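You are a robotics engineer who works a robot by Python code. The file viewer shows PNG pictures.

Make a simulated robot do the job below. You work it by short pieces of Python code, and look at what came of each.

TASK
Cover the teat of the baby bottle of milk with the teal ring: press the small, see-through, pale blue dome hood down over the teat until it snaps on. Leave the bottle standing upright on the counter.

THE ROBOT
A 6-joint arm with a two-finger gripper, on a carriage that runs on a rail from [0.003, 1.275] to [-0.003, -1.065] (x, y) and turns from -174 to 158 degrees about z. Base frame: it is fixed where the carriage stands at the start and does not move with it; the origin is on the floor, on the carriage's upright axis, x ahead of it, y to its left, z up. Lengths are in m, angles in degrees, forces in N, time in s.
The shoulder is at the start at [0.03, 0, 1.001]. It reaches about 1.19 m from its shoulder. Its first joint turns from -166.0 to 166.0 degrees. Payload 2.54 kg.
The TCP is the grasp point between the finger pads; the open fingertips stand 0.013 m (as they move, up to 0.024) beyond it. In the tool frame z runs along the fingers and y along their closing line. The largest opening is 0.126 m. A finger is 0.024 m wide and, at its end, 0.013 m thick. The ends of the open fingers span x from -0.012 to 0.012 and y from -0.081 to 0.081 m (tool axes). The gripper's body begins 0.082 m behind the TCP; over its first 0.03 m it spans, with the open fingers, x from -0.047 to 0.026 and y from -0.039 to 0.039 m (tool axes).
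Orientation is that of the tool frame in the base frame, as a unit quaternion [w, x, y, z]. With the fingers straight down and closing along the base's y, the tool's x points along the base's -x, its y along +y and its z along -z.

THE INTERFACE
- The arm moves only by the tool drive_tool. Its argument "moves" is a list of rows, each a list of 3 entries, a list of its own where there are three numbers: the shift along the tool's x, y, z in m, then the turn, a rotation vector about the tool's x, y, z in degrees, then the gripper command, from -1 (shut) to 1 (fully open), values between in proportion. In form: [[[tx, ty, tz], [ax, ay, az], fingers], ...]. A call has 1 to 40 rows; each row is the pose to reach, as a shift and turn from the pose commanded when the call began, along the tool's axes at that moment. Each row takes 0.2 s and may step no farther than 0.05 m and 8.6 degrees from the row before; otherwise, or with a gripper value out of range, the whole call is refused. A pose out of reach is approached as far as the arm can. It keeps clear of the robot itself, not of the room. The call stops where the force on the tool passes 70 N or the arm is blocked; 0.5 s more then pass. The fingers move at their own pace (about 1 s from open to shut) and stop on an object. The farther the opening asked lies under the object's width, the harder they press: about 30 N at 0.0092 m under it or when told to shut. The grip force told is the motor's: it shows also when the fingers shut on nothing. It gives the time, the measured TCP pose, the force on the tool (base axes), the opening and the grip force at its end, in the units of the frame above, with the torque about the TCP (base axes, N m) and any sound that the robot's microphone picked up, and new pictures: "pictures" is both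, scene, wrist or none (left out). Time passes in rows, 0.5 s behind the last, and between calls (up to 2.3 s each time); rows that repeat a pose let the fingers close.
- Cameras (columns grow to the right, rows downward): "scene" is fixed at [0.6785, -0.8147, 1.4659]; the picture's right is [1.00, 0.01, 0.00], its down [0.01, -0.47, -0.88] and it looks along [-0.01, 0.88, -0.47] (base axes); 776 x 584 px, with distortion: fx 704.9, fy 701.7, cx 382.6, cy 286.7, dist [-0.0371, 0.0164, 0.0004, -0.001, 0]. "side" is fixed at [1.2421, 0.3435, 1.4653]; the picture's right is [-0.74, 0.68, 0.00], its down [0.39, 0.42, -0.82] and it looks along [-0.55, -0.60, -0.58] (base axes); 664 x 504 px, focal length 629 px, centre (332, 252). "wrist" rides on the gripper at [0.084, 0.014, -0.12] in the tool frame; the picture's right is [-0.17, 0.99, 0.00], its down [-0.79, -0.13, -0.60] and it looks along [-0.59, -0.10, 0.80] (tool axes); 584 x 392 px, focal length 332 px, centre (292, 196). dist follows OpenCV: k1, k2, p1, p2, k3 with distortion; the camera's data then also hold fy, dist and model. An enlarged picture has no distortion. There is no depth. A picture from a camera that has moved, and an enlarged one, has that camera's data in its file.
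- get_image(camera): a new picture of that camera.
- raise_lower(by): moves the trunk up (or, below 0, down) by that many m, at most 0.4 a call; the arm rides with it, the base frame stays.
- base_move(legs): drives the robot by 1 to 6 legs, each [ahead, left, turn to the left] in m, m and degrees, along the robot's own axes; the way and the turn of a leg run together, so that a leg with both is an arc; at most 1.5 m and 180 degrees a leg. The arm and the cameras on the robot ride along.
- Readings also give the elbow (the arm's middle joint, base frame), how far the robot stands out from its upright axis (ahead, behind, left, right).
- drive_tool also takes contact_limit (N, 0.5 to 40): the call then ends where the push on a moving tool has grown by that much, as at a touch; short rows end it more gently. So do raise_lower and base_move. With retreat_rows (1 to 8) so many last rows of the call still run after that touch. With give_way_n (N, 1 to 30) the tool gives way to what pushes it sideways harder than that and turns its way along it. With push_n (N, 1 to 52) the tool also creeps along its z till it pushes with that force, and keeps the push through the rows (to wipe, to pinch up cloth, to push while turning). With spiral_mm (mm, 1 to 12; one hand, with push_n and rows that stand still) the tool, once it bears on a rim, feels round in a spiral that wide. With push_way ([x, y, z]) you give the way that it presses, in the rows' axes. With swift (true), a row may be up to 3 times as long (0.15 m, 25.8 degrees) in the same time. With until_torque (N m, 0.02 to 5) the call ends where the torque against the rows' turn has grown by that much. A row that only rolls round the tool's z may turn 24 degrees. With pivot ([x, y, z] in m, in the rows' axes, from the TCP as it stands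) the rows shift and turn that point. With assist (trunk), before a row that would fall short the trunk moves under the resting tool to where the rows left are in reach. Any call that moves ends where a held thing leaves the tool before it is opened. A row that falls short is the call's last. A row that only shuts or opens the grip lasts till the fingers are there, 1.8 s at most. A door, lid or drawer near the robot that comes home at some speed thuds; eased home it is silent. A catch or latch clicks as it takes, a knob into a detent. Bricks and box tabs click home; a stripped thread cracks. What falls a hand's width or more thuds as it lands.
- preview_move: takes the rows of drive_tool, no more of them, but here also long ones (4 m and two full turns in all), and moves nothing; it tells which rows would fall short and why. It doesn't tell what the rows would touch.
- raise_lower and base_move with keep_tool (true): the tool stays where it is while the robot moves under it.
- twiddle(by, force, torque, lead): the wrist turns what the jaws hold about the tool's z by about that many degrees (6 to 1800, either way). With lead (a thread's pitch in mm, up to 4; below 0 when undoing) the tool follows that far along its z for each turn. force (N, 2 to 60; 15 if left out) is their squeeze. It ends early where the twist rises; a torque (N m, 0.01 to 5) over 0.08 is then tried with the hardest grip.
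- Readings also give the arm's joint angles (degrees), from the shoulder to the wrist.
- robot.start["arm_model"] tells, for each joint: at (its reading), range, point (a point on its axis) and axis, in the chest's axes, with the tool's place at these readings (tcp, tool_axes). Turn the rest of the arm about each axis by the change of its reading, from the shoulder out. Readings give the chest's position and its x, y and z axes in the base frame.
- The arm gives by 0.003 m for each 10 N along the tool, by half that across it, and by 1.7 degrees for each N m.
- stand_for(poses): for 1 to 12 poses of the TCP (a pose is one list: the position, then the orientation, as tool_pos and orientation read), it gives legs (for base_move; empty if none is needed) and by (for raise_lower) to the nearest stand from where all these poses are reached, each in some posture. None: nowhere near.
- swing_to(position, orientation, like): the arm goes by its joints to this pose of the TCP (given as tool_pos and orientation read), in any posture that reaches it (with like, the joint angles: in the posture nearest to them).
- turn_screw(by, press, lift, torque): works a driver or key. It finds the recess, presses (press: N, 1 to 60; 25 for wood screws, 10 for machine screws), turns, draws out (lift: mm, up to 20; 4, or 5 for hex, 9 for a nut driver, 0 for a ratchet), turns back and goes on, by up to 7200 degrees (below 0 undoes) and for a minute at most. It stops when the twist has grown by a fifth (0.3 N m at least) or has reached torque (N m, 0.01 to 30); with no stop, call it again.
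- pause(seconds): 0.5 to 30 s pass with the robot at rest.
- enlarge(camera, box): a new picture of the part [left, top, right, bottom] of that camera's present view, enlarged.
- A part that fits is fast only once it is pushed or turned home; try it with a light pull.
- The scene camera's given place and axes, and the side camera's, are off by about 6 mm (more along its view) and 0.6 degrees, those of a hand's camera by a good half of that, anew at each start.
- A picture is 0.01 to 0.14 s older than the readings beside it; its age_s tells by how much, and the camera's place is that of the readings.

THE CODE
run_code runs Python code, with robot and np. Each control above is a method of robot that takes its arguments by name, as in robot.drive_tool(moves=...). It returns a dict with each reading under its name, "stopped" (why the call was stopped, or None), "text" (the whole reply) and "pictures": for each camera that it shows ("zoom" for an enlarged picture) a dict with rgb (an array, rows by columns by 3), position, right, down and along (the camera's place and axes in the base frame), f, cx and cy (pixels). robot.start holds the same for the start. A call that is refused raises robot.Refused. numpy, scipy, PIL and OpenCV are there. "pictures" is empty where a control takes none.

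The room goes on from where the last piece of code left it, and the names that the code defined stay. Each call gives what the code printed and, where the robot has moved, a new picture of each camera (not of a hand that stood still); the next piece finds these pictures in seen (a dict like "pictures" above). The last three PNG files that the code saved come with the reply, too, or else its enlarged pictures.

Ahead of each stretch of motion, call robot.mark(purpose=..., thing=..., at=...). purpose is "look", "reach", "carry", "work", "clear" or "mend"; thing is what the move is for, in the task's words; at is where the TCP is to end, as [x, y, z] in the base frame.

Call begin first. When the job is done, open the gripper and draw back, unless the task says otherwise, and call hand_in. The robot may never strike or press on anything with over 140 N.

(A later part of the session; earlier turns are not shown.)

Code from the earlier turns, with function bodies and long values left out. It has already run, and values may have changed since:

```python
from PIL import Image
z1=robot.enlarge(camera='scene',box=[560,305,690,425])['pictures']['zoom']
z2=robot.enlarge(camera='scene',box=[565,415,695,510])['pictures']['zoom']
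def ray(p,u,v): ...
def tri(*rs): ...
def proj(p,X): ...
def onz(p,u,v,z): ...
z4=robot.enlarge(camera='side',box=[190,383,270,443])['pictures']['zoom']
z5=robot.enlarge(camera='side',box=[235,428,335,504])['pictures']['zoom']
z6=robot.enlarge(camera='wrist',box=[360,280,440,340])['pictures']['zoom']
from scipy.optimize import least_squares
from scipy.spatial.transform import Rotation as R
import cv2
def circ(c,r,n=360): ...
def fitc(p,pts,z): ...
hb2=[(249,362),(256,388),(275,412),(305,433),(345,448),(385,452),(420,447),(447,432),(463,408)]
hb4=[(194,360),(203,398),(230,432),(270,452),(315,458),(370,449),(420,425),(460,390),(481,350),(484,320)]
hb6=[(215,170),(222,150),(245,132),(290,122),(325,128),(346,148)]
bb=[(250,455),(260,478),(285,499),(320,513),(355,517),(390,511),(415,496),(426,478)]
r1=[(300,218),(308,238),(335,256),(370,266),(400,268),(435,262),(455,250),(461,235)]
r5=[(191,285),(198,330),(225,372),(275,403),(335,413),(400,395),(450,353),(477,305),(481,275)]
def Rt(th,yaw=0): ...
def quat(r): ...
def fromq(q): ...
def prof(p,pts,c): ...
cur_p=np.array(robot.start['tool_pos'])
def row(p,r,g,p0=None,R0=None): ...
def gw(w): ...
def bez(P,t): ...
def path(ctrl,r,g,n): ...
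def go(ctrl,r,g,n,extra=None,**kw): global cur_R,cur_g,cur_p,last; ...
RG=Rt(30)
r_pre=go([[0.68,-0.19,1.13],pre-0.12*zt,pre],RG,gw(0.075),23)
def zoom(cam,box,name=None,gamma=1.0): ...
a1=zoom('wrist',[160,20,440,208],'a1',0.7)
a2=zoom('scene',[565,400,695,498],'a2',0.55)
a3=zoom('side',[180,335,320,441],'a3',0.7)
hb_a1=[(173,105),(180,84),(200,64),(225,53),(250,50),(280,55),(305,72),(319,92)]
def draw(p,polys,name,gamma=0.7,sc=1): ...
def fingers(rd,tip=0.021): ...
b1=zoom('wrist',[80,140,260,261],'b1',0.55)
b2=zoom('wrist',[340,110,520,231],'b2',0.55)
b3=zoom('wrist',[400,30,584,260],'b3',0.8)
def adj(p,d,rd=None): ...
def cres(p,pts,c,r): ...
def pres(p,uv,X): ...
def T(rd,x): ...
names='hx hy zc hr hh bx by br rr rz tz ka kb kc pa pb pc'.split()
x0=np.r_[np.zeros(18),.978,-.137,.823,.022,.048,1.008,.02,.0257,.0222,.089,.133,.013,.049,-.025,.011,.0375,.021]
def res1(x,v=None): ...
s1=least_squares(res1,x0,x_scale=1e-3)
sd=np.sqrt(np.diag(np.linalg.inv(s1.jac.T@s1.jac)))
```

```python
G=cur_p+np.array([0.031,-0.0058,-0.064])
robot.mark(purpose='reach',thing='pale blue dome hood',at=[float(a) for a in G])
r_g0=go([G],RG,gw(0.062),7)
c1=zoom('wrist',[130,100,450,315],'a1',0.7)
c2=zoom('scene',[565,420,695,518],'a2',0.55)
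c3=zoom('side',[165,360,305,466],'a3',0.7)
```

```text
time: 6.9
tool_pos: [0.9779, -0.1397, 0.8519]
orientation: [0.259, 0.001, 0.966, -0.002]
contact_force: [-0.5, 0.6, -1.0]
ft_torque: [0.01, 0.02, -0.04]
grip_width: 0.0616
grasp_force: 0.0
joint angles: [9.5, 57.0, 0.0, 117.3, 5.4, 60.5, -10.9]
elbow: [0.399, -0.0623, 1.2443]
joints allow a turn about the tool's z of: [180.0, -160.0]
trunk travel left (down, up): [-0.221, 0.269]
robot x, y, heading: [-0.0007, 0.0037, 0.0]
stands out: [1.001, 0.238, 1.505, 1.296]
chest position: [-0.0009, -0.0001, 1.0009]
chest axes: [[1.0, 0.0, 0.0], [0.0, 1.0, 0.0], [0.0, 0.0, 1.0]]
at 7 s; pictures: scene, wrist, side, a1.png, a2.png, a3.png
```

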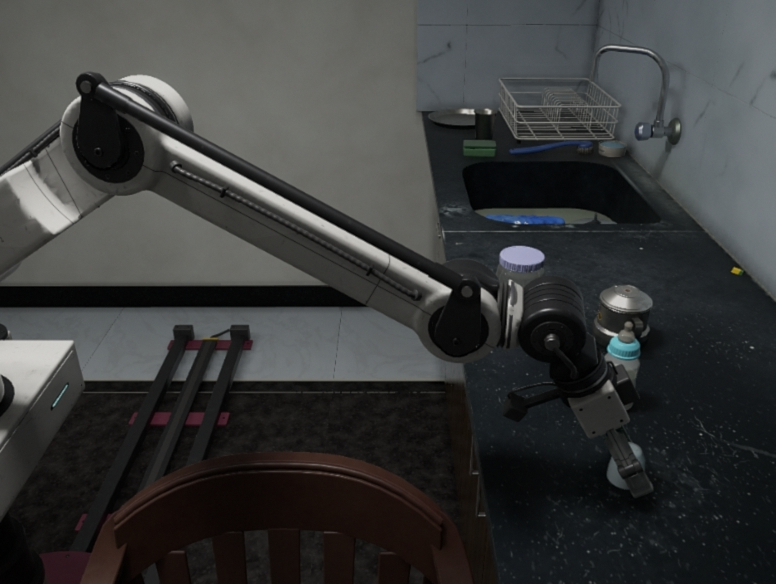

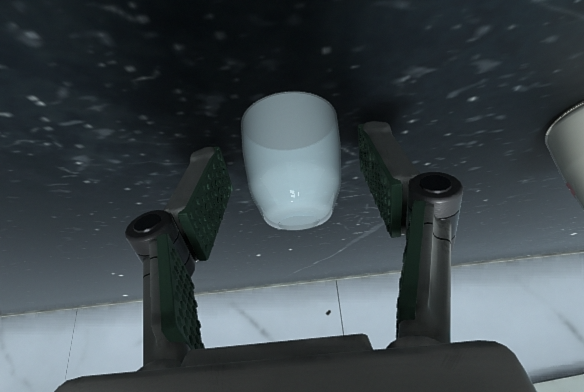

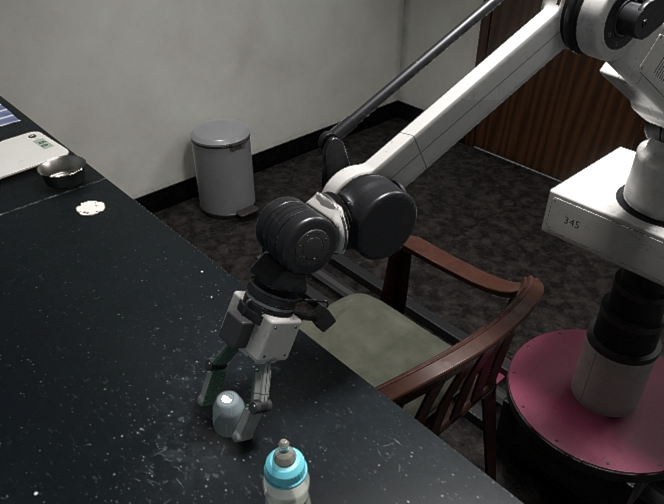

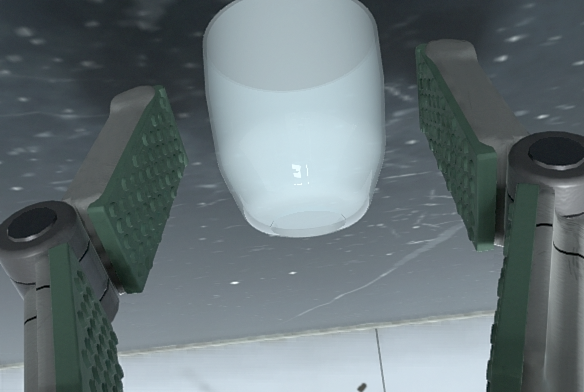

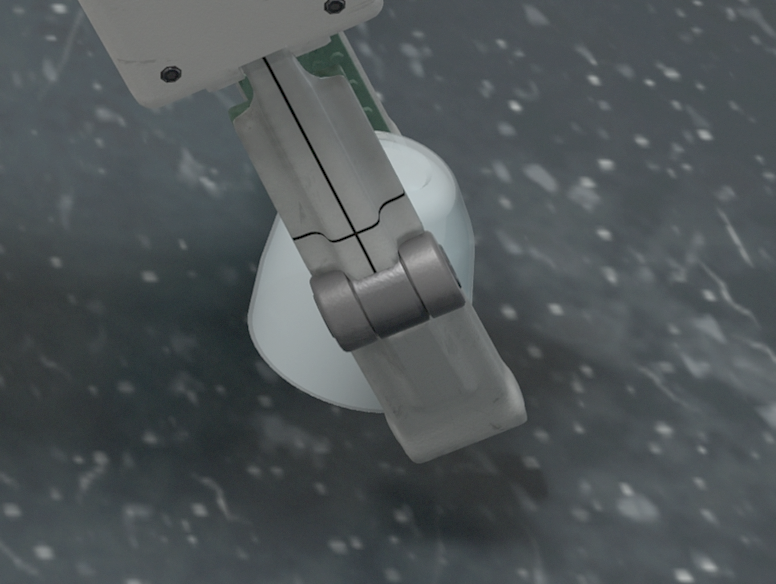

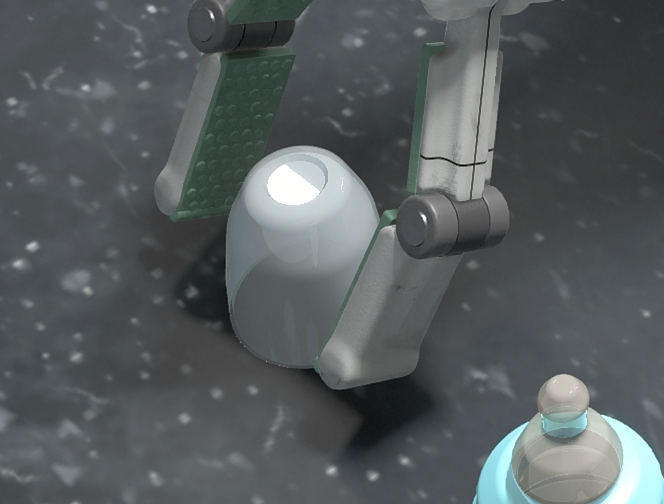

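```python
HB=[160,72,430,253]
d1=zoom('wrist',HB)
sc,si,wr=s1.x[:6],s1.x[6:12],s1.x[12:18]
H=np.array([0.9785,-0.1377,0.820])
mod=[(circ(H,0.0223),(0,255,0)),(circ(H+[0,0,.0484],0.0085),(0,255,0))]
draw(adj(d1,wr,r_g0),fingers(r_g0,.022)+mod,'a1',sc=2)
draw(adj(c2,sc),fingers(r_g0,.022)+mod,'a2')
draw(adj(c3,si),fingers(r_g0,.022)+mod,'a3')
```

```text
at 7 s; pictures: a1.png, a2.png, a3.png
```

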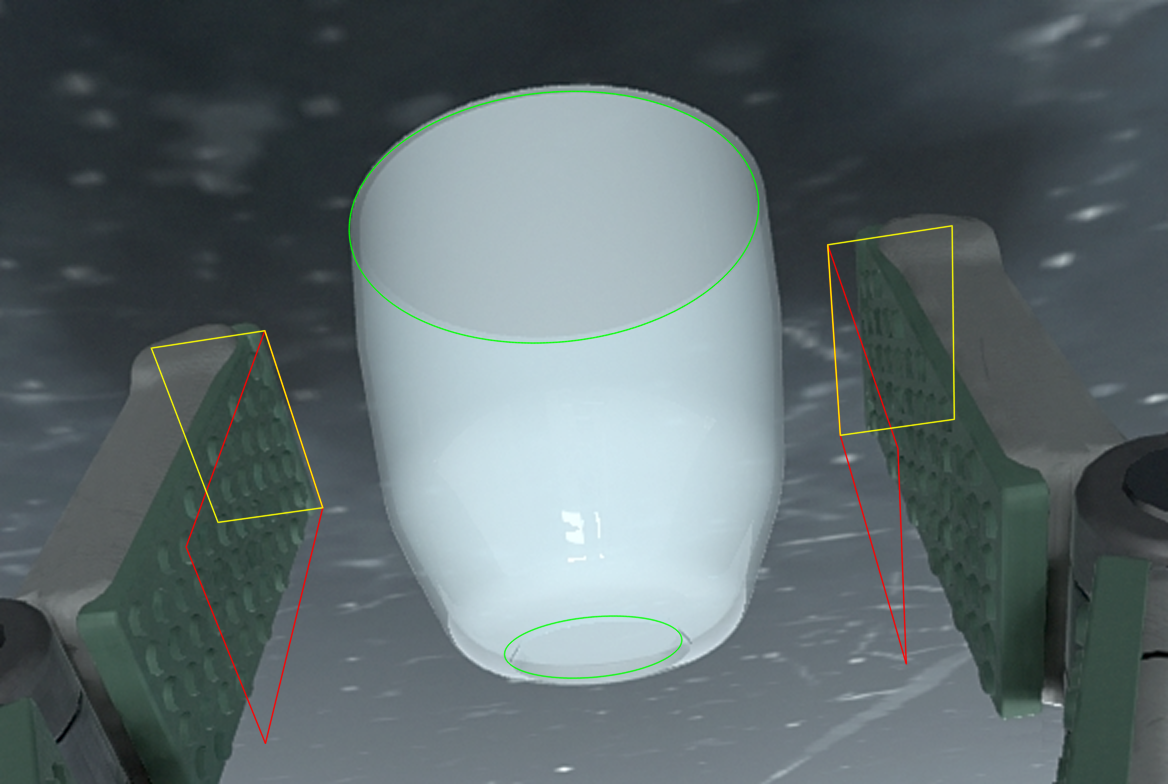

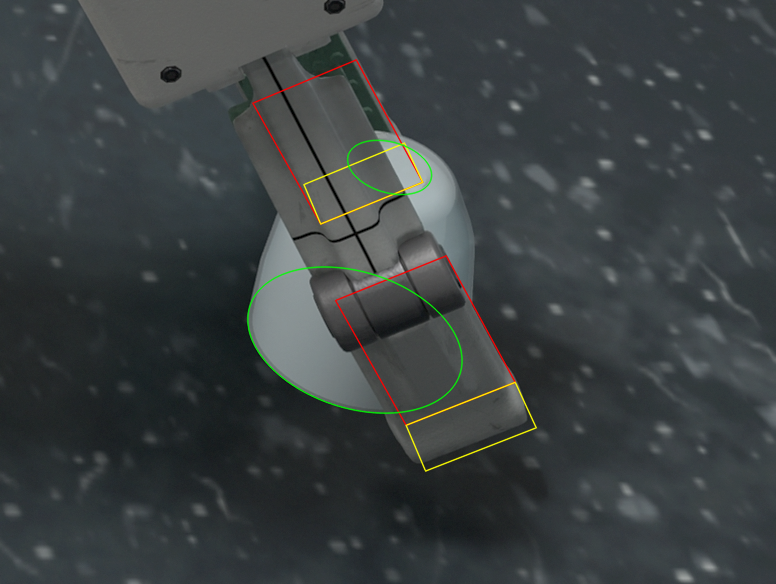

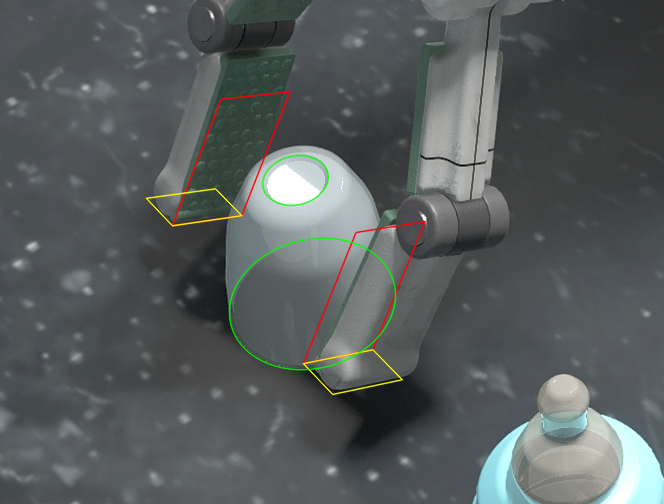

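```python
GC=gw(0.032)
r_g1=robot.drive_tool(moves=[[[0,0,0],[0,0,0],gw(0.05)],[[0,0,0],[0,0,0],GC]]);cur_g=GC
print(r_g1['text'])
d2=zoom('wrist',HB)
draw(adj(d2,wr,r_g1),mod,'a1',sc=2)
d3=zoom('side',[165,360,305,466])
draw(adj(d3,si),mod,'a3')
```

```text
time: 7.9
tool_pos: [0.9781, -0.1394, 0.8516]
orientation: [0.259, 0.001, 0.966, -0.002]
contact_force: [0.4, -0.7, -0.6]
mean force: [-0.1, 0.12, 0.03]
ft_torque: [0.02, -0.01, 0.03]
grip_width: 0.0452
grasp_force: 30.1
joint angles: [9.5, 57.0, 0.0, 117.3, 5.3, 60.5, -10.9]
elbow: [0.399, -0.0623, 1.2443]
joints allow a turn about the tool's z of: [180.0, -160.0]
trunk travel left (down, up): [-0.221, 0.269]
robot x, y, heading: [-0.0007, 0.0037, 0.0]
stands out: [1.001, 0.238, 1.505, 1.296]
chest position: [-0.0009, -0.0001, 1.0009]
chest axes: [[1.0, 0.0, 0.0], [0.0, 1.0, 0.0], [0.0, 0.0, 1.0]]
at 8 s; pictures: scene, wrist, side, a1.png, a3.png
```

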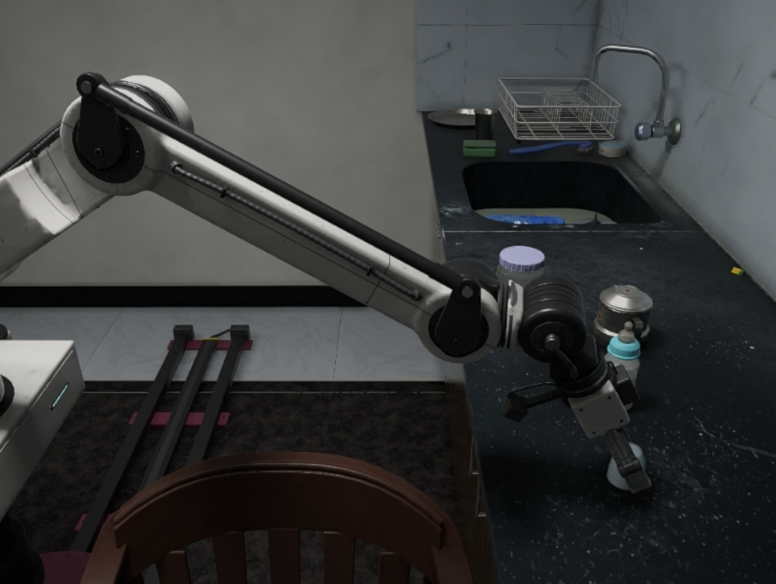

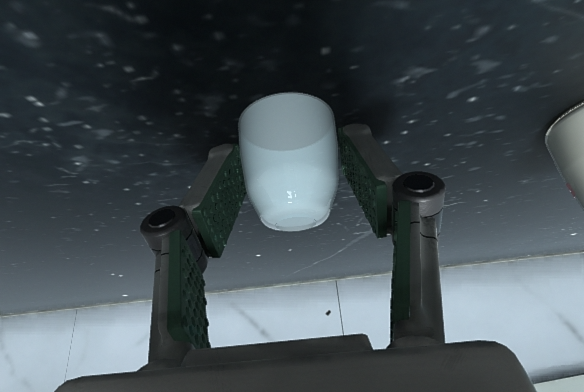

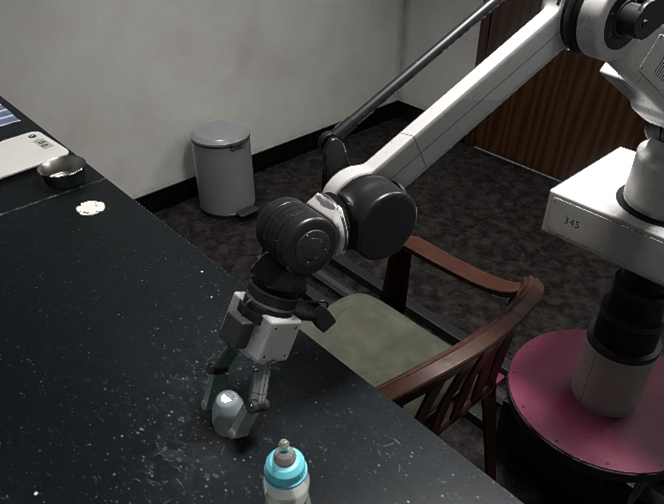

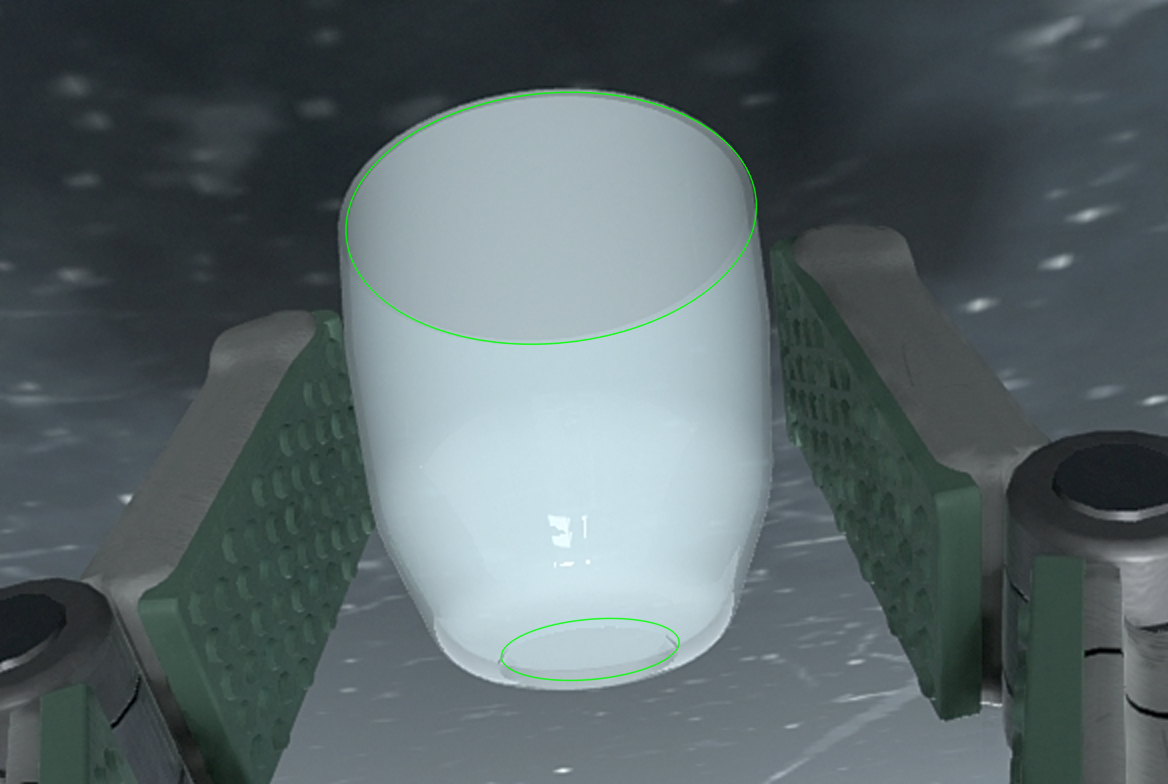

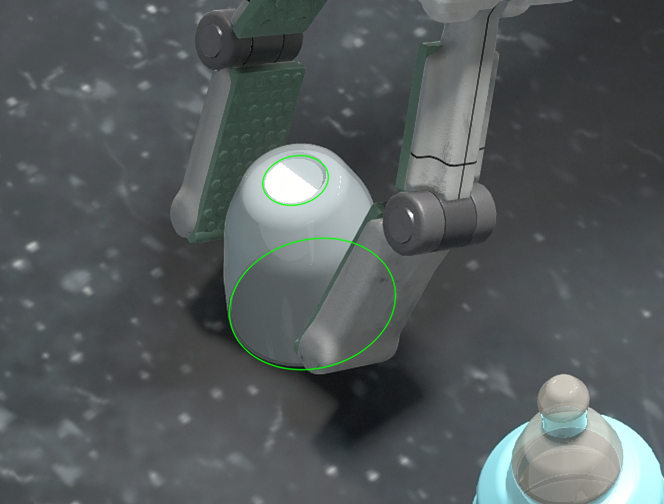

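```python
HOV=cur_p+np.array([0.0304,0.1559,0.150])
ctrl=[cur_p+[0,0,0.16],cur_p+[0.005,0.025,0.195],HOV+[0,0,0.04],HOV]
Bz=bez([cur_p]+ctrl,np.linspace(0,1,200))
near=Bz[:,1]>HOV[1]-0.085
clr=(Bz[near,2]-cur_p[2]+0.820-0.959).min();print('least rim height over the teat',clr)
assert clr>0.008
robot.mark(purpose='carry',thing='pale blue dome hood',at=[float(a) for a in HOV-[0,0,0.058]])
r_h=go(ctrl,RG,GC,16)
e1=zoom('wrist',[110,0,470,242],'a1',0.8)
e2=zoom('scene',[565,275,705,380],'a2',0.6)
e3=zoom('side',[200,375,372,504],'a3',0.7)
```

```text
least rim height over the teat 0.010999999999999899
time: 11.5
tool_pos: [1.0084, 0.0178, 1.0015]
orientation: [0.259, 0.001, 0.966, -0.002]
contact_force: [0.0, 0.1, -0.9]
ft_torque: [-0.01, -0.02, -0.02]
grip_width: 0.0452
grasp_force: 29.5
joint angles: [-1.2, 52.2, 0.0, 99.8, -0.8, 60.0, 1.4]
elbow: [0.3838, 0.0074, 1.2764]
joints allow a turn about the tool's z of: [170.0, -170.0]
trunk travel left (down, up): [-0.221, 0.269]
robot x, y, heading: [-0.0007, 0.0037, 0.0]
stands out: [1.031, 0.238, 1.505, 1.296]
chest position: [-0.0009, -0.0001, 1.0009]
chest axes: [[1.0, 0.0, 0.0], [0.0, 1.0, 0.0], [0.0, 0.0, 1.0]]
at 12 s; pictures: scene, wrist, side, a1.png, a2.png, a3.png
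```

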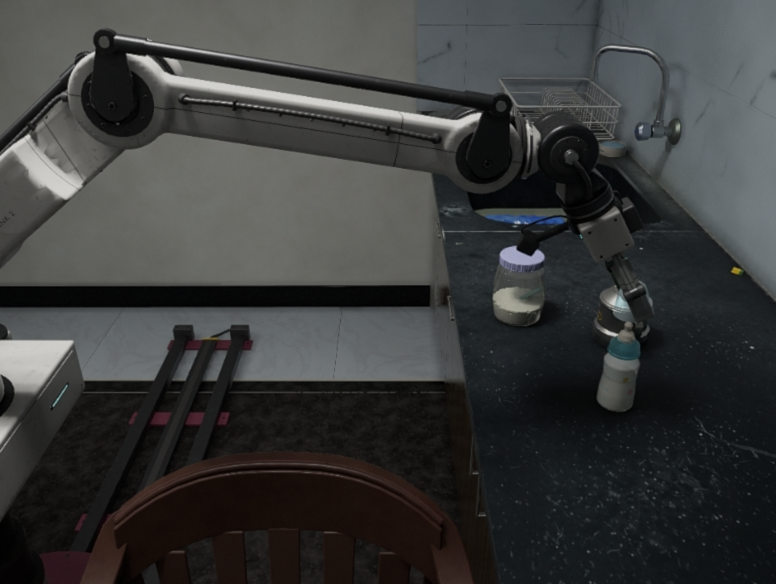

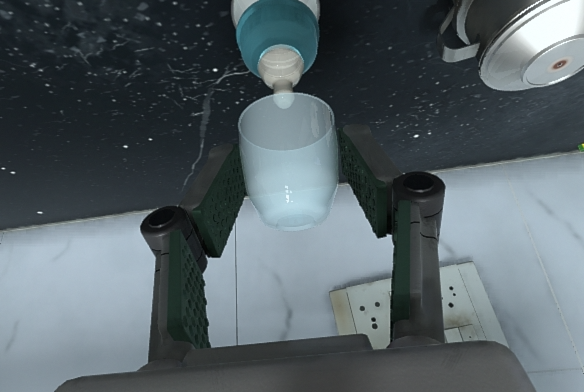

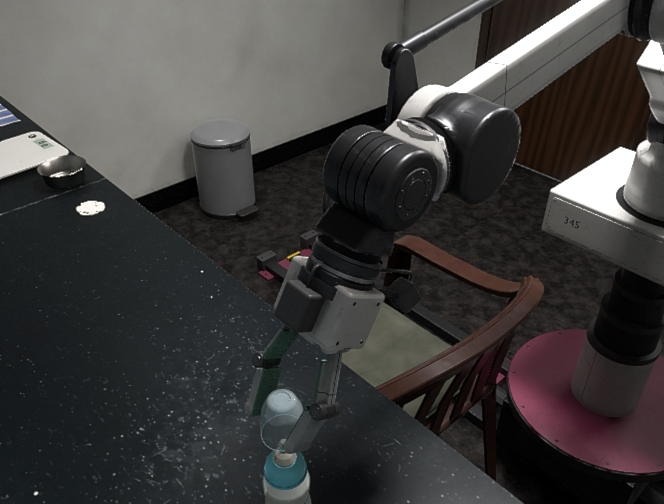

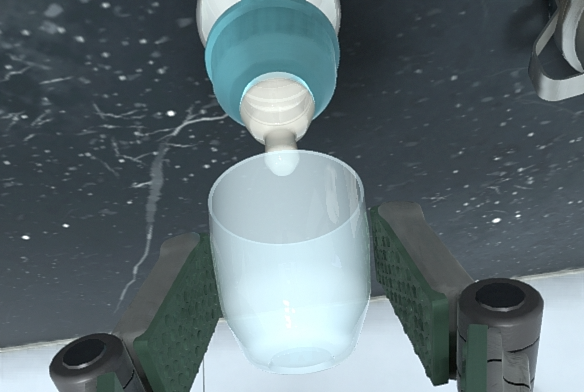

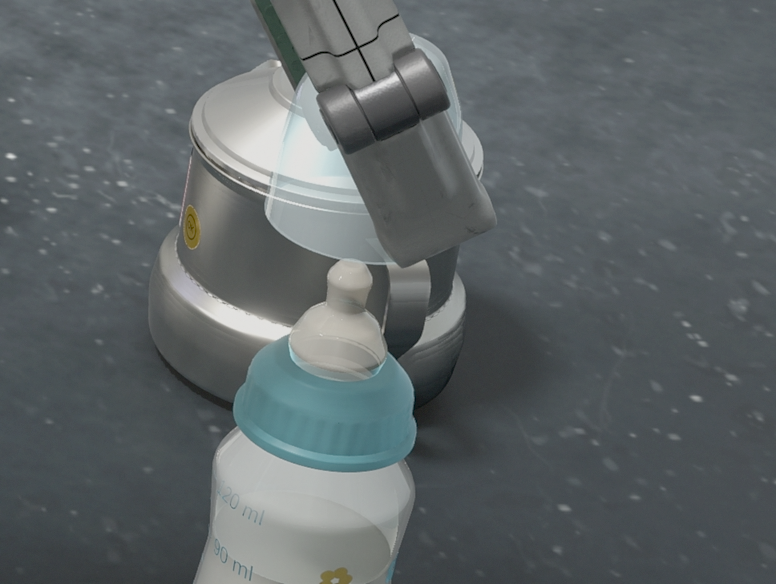

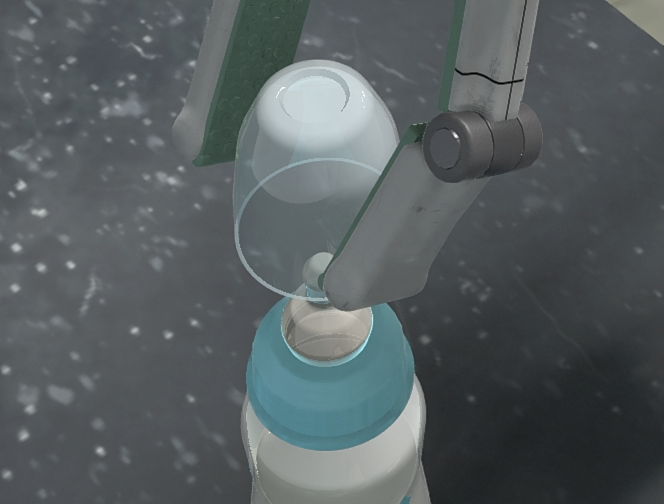

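```python
Bc=np.array([1.0089,0.0175,0.820])
def bmod(hz): return [(circ(Bc+[0,0,0.0895],0.0224),(255,0,0)),(circ(Bc+[0,0,0.1327],0.0056),(255,0,0)),(circ(Bc+[0,0,0.108],0.012),(255,0,0)),(circ(Bc+[0,0,hz],0.0223),(0,255,0)),(circ(Bc+[0,0,hz+.0484],0.0085),(0,255,0))]
draw(adj(e1,wr,r_h),bmod(0.150),'a1',sc=2)
draw(adj(e2,sc),bmod(0.150),'a2',sc=2)
draw(adj(e3,si),bmod(0.150),'a3',sc=2)
```

```text
at 12 s; pictures: a1.png, a2.png, a3.png
```

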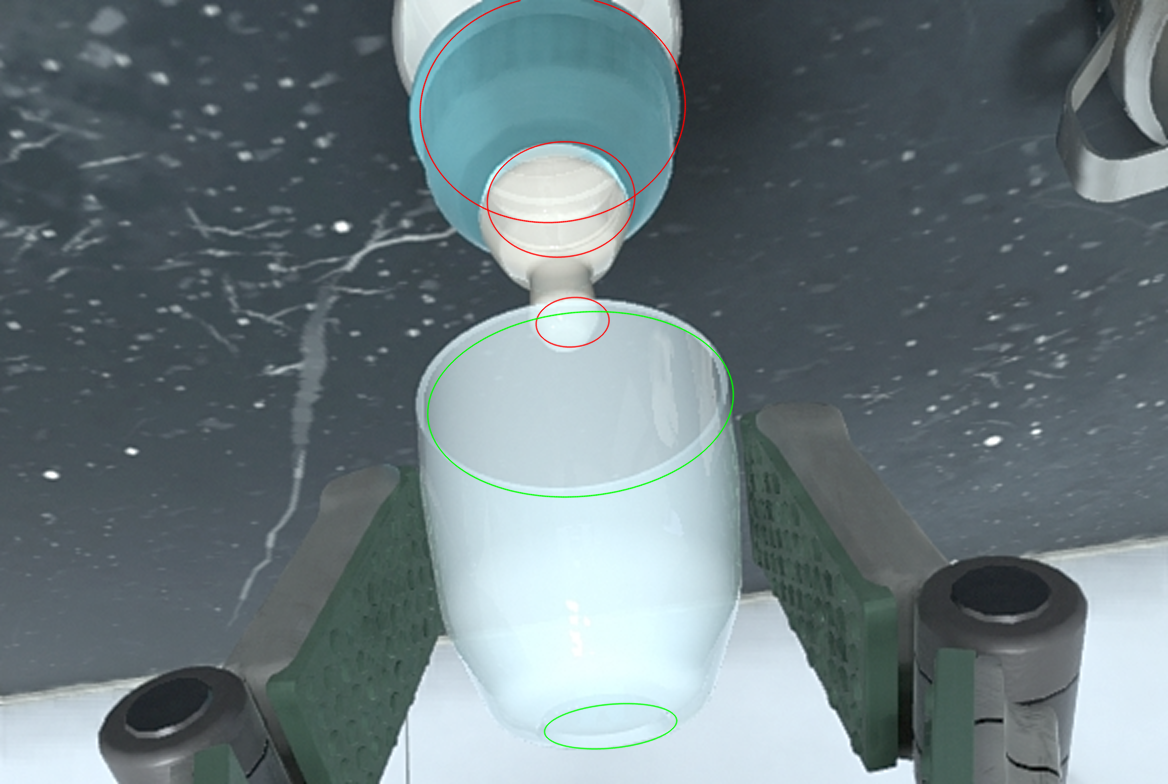

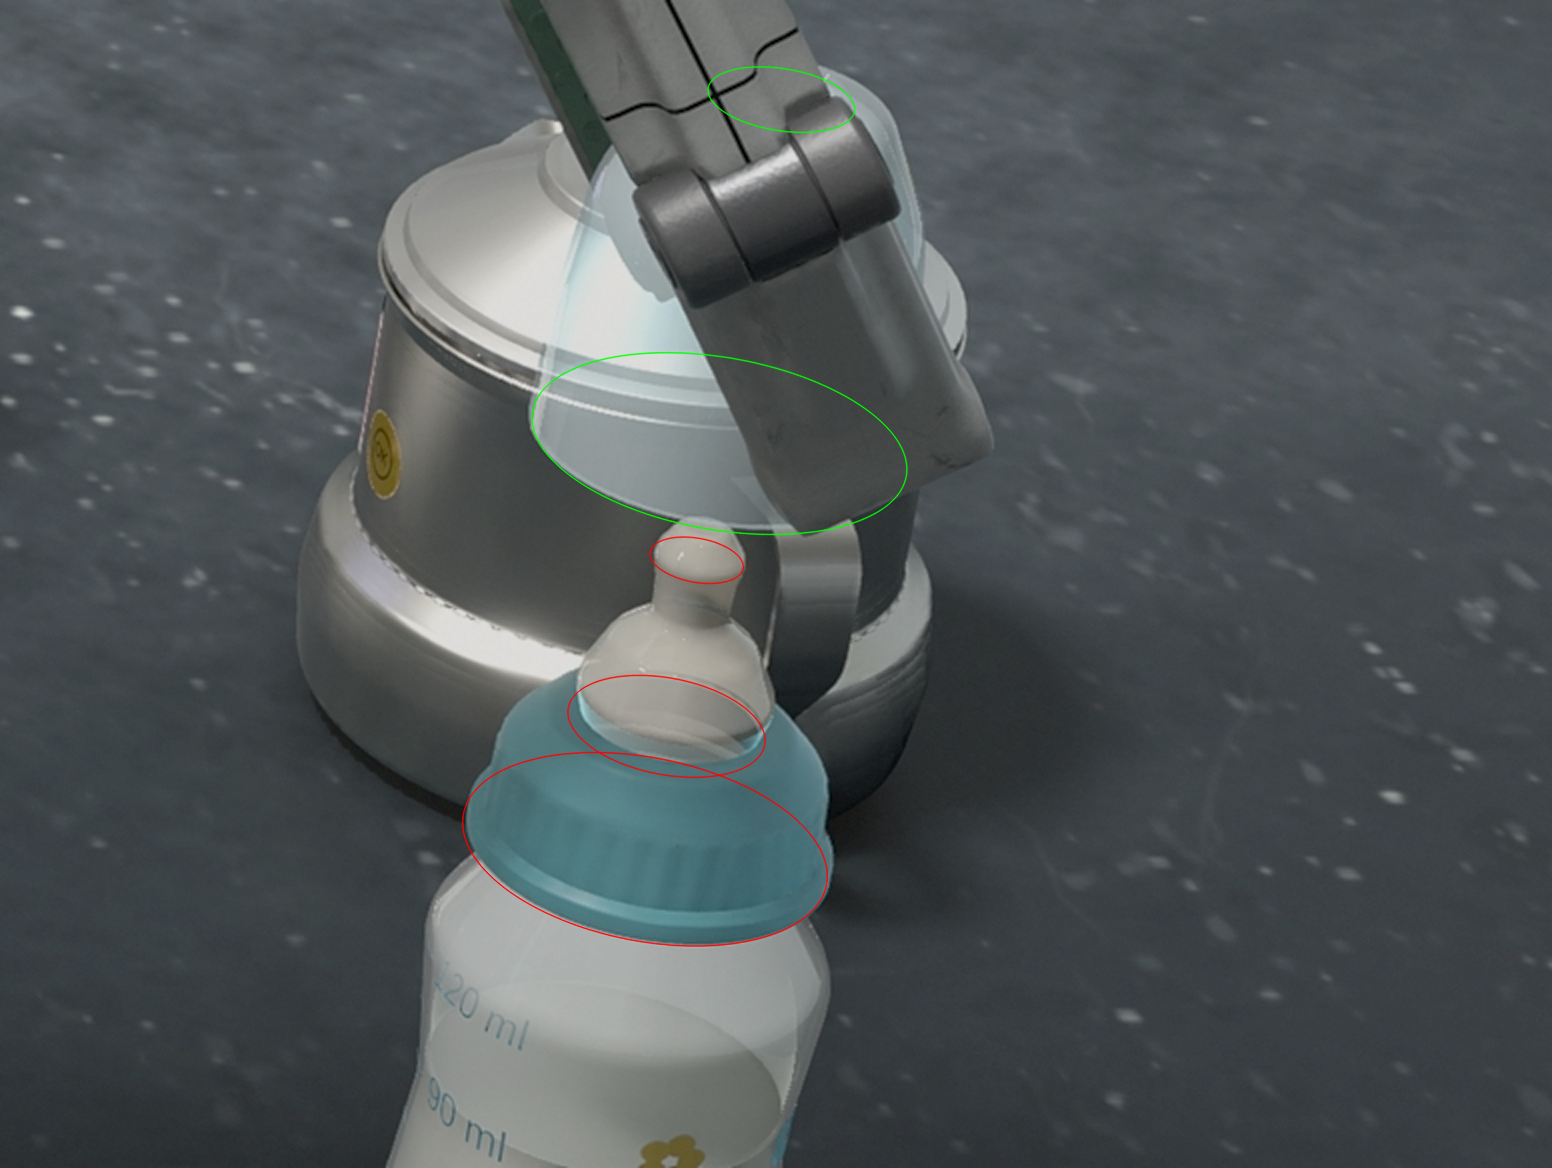

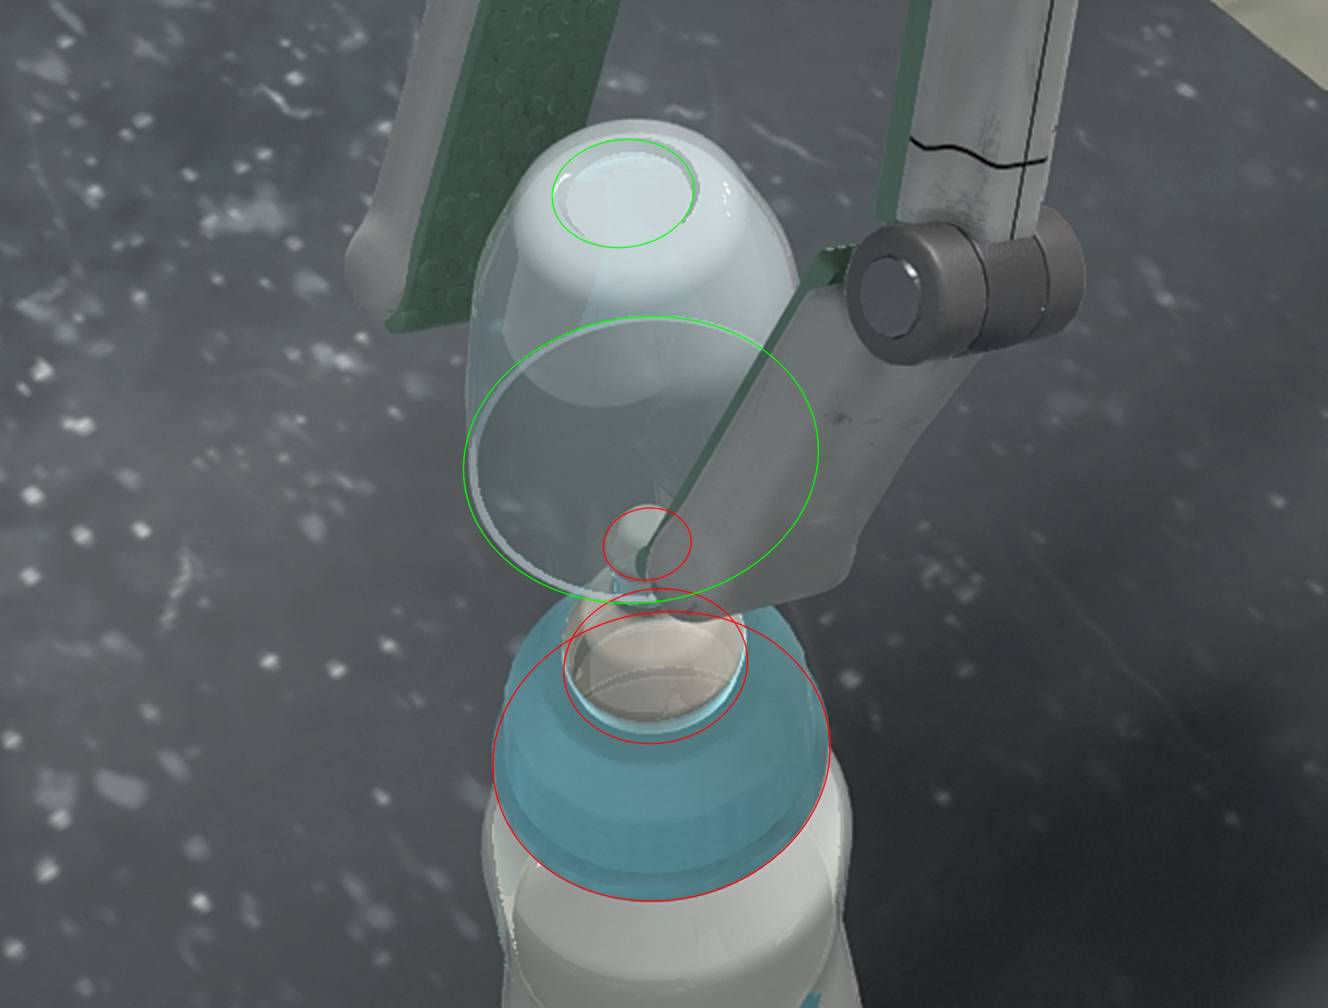

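```python
r_l=go([cur_p+[0.0007,0,-0.040]],RG,GC,7)
f1=zoom('wrist',[110,0,470,242]);f2=zoom('scene',[565,295,705,400]);f3=zoom('side',[200,375,372,504])
draw(adj(f1,wr,r_l),bmod(0.110),'a1',sc=2)
draw(adj(f2,sc),bmod(0.110),'a2',sc=2)
draw(adj(f3,si),bmod(0.110),'a3',sc=2)
```

```text
time: 13.2
tool_pos: [1.0092, 0.0173, 0.9624]
orientation: [0.259, 0.001, 0.966, -0.002]
contact_force: [-1.1, -0.3, -0.4]
ft_torque: [-0.01, 0.0, -0.01]
grip_width: 0.0452
grasp_force: 29.4
joint angles: [-1.2, 53.9, 0.0, 103.9, -0.7, 60.0, 1.4]
elbow: [0.3919, 0.0064, 1.2651]
joints allow a turn about the tool's z of: [170.0, -170.0]
trunk travel left (down, up): [-0.221, 0.269]
robot x, y, heading: [-0.0007, 0.0037, 0.0]
stands out: [1.033, 0.238, 1.505, 1.296]
chest position: [-0.0008, -0.0001, 1.0009]
chest axes: [[1.0, 0.0, -0.0001], [0.0, 1.0, 0.0], [0.0001, 0.0, 1.0]]
at 13 s; pictures: scene, wrist, side, a1.png, a2.png, a3.png
```

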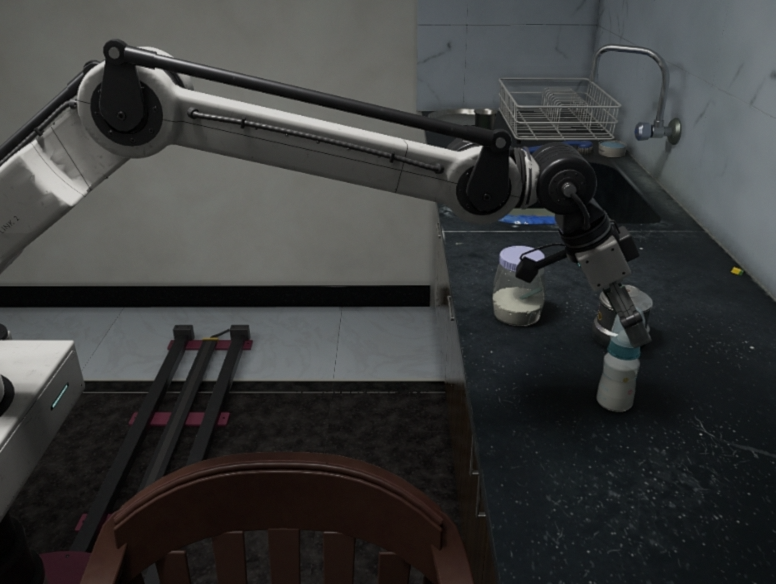

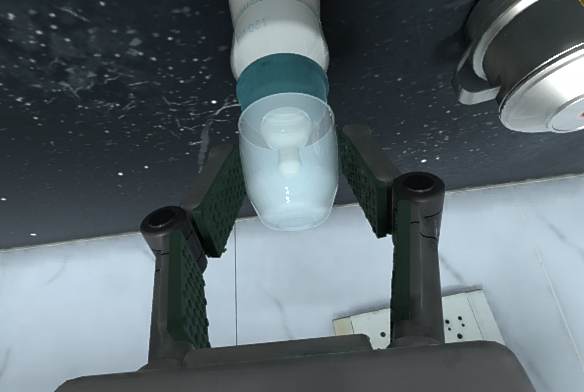

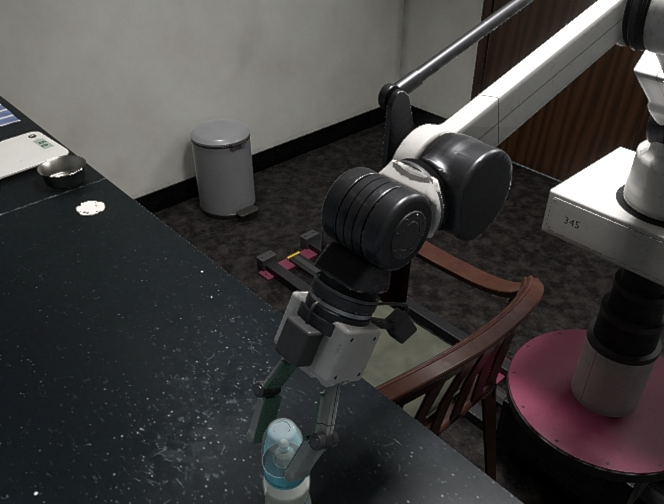

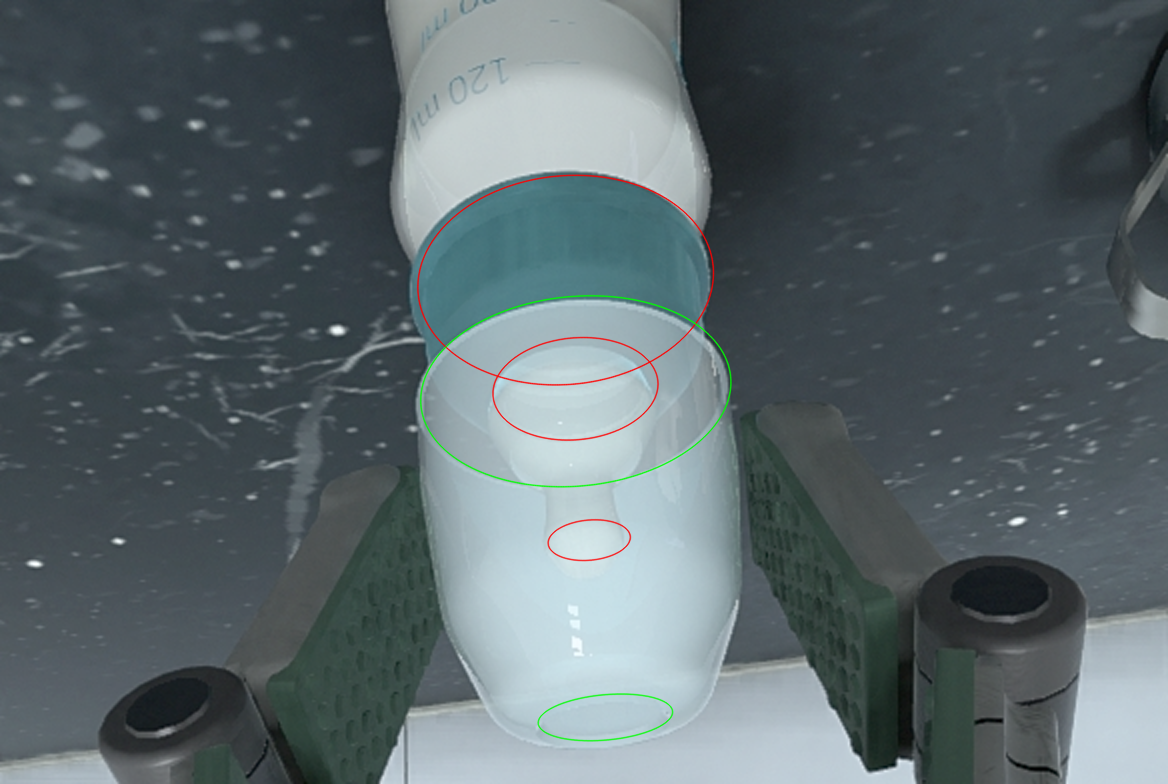

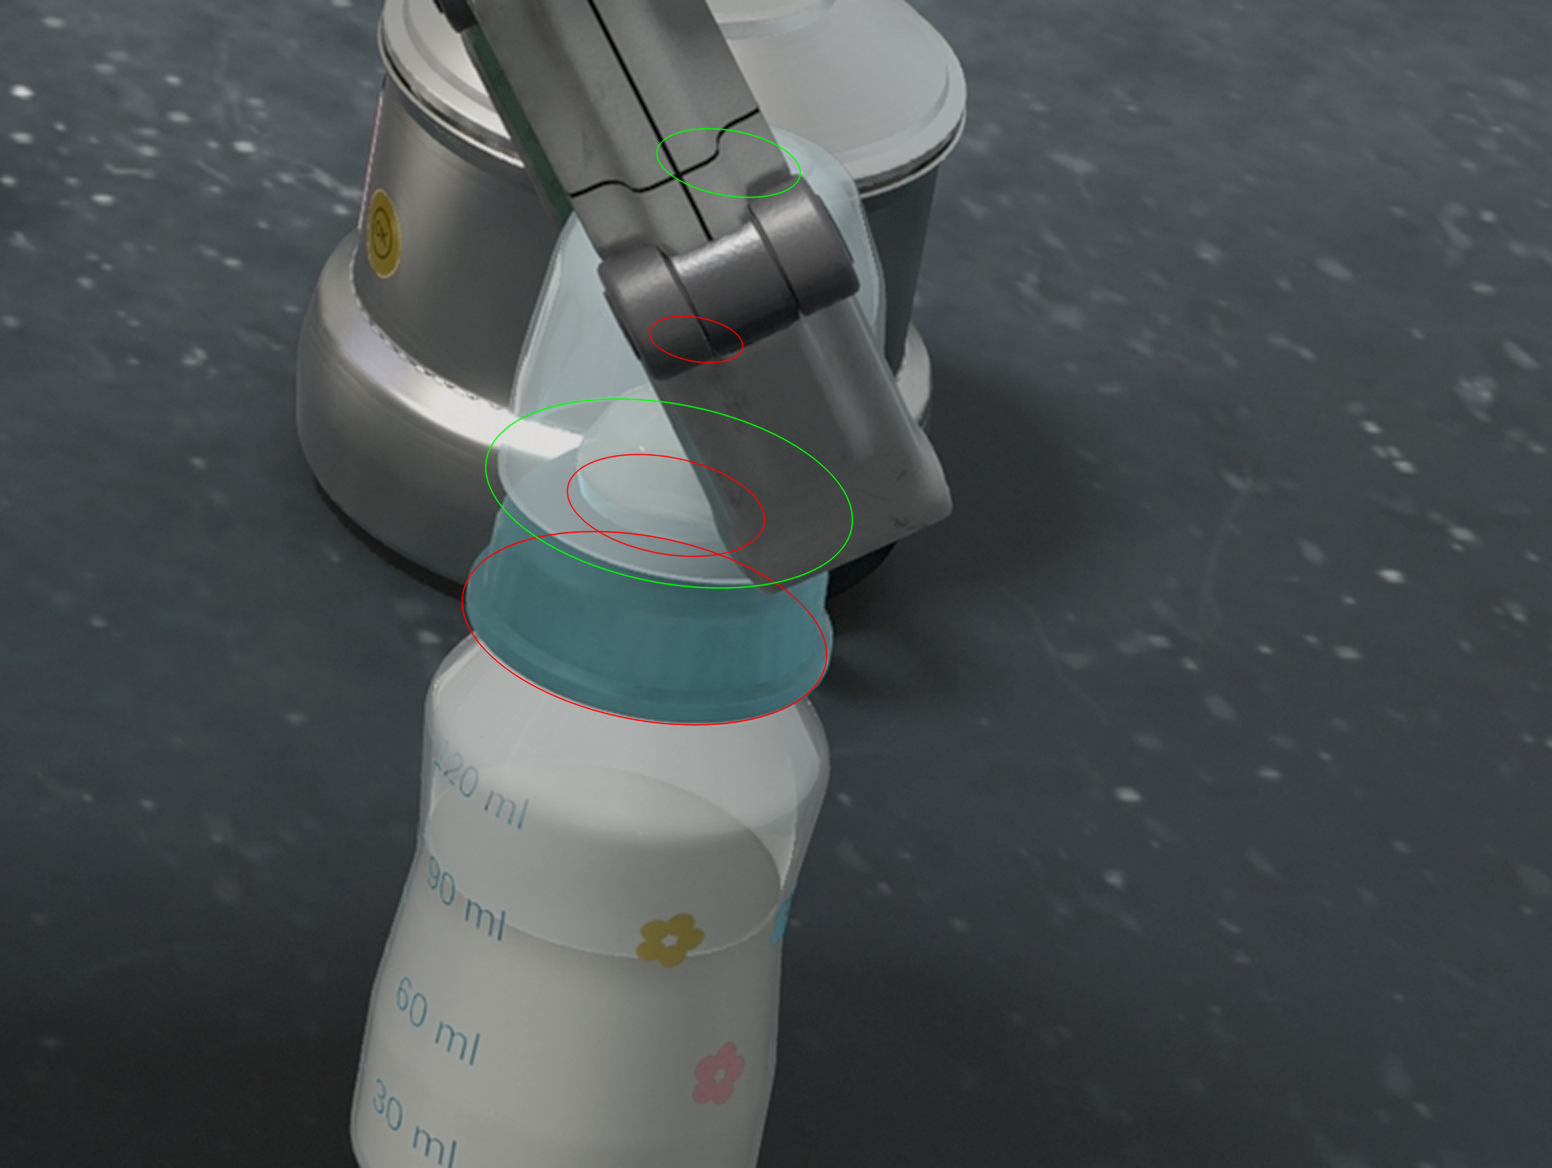

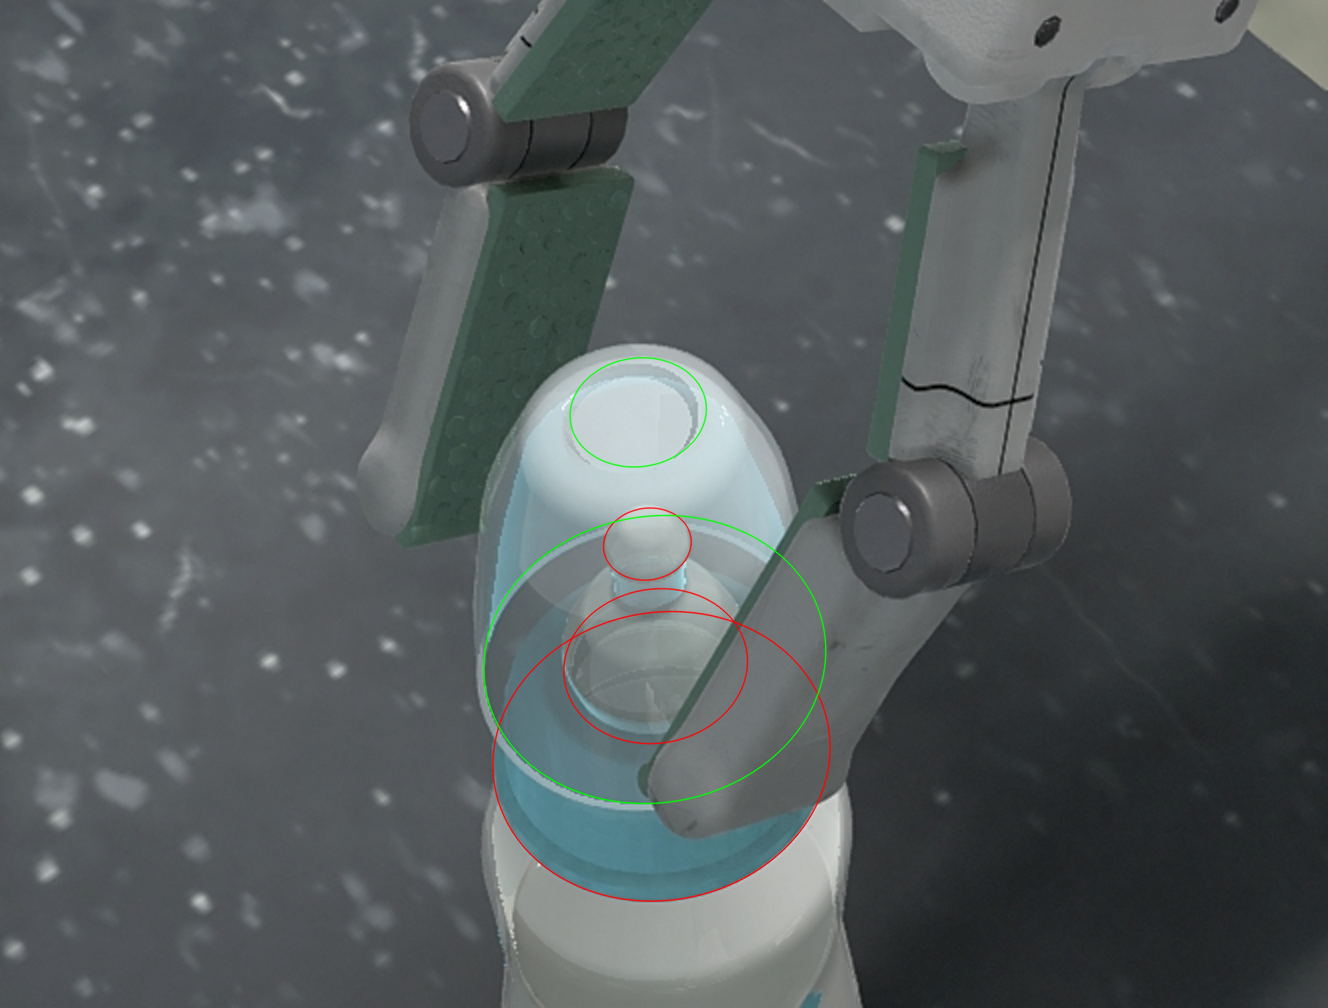

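```python
robot.mark(purpose='work',thing='pale blue dome hood',at=[float(a) for a in cur_p+[-0.001,0,-0.019]])
dzs=[0.001,0.003,0.005,0.007,0.009]+list(np.arange(0.0105,0.0226,0.0012))
rows=[row(cur_p+[-0.0011,-0.0001,-d],RG,GC) for d in dzs]
r_t=robot.drive_tool(moves=rows,contact_limit=6)
print(r_t['stopped'],r_t['text'])
def views(rd):
    global f1,f2,f3
    hz=rd['tool_pos'][2]-0.8519;print('rim height',hz)
    f1=zoom('wrist',[110,0,470,242]);f2=zoom('scene',[550,305,700,418]);f3=zoom('side',[200,375,372,504])
    draw(adj(f1,wr,rd),bmod(hz),'a1',sc=2)
    draw(adj(f2,sc),bmod(hz)+[(circ(Bc,0.0237),(255,0,0))],'a2',sc=2)
    draw(adj(f3,si),bmod(hz),'a3',sc=2)
views(r_t)
```

```text
stopped in row 15: the force on the tool changed by as much as was asked; the commanded pose now lies on the row's line, as far along as the tool got time: 16.7
tool_pos: [1.0087, 0.0174, 0.944]
orientation: [0.259, 0.001, 0.966, -0.002]
contact_force: [0.6, 0.8, 0.6]
ft_torque: [-0.01, -0.05, -0.01]
grip_width: 0.0452
grasp_force: 29.5
joint angles: [-1.2, 54.4, 0.0, 105.9, -0.7, 60.0, 1.4]
elbow: [0.3934, 0.006, 1.2603]
joints allow a turn about the tool's z of: [170.0, -170.0]
trunk travel left (down, up): [-0.221, 0.269]
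robot x, y, heading: [-0.0007, 0.0037, 0.0]
stands out: [1.031, 0.238, 1.505, 1.296]
chest position: [-0.0009, -0.0001, 1.0008]
chest axes: [[1.0, 0.0, 0.0], [0.0, 1.0, 0.0], [0.0, 0.0, 1.0]]
heard: snap
stopped in row 15: the force on the tool changed by as much as was asked; the commanded pose now lies on the row's line, as far along as the tool got
rim height 0.09209999999999996
at 17 s; pictures: scene, wrist, side, a1.png, a2.png, a3.png
```

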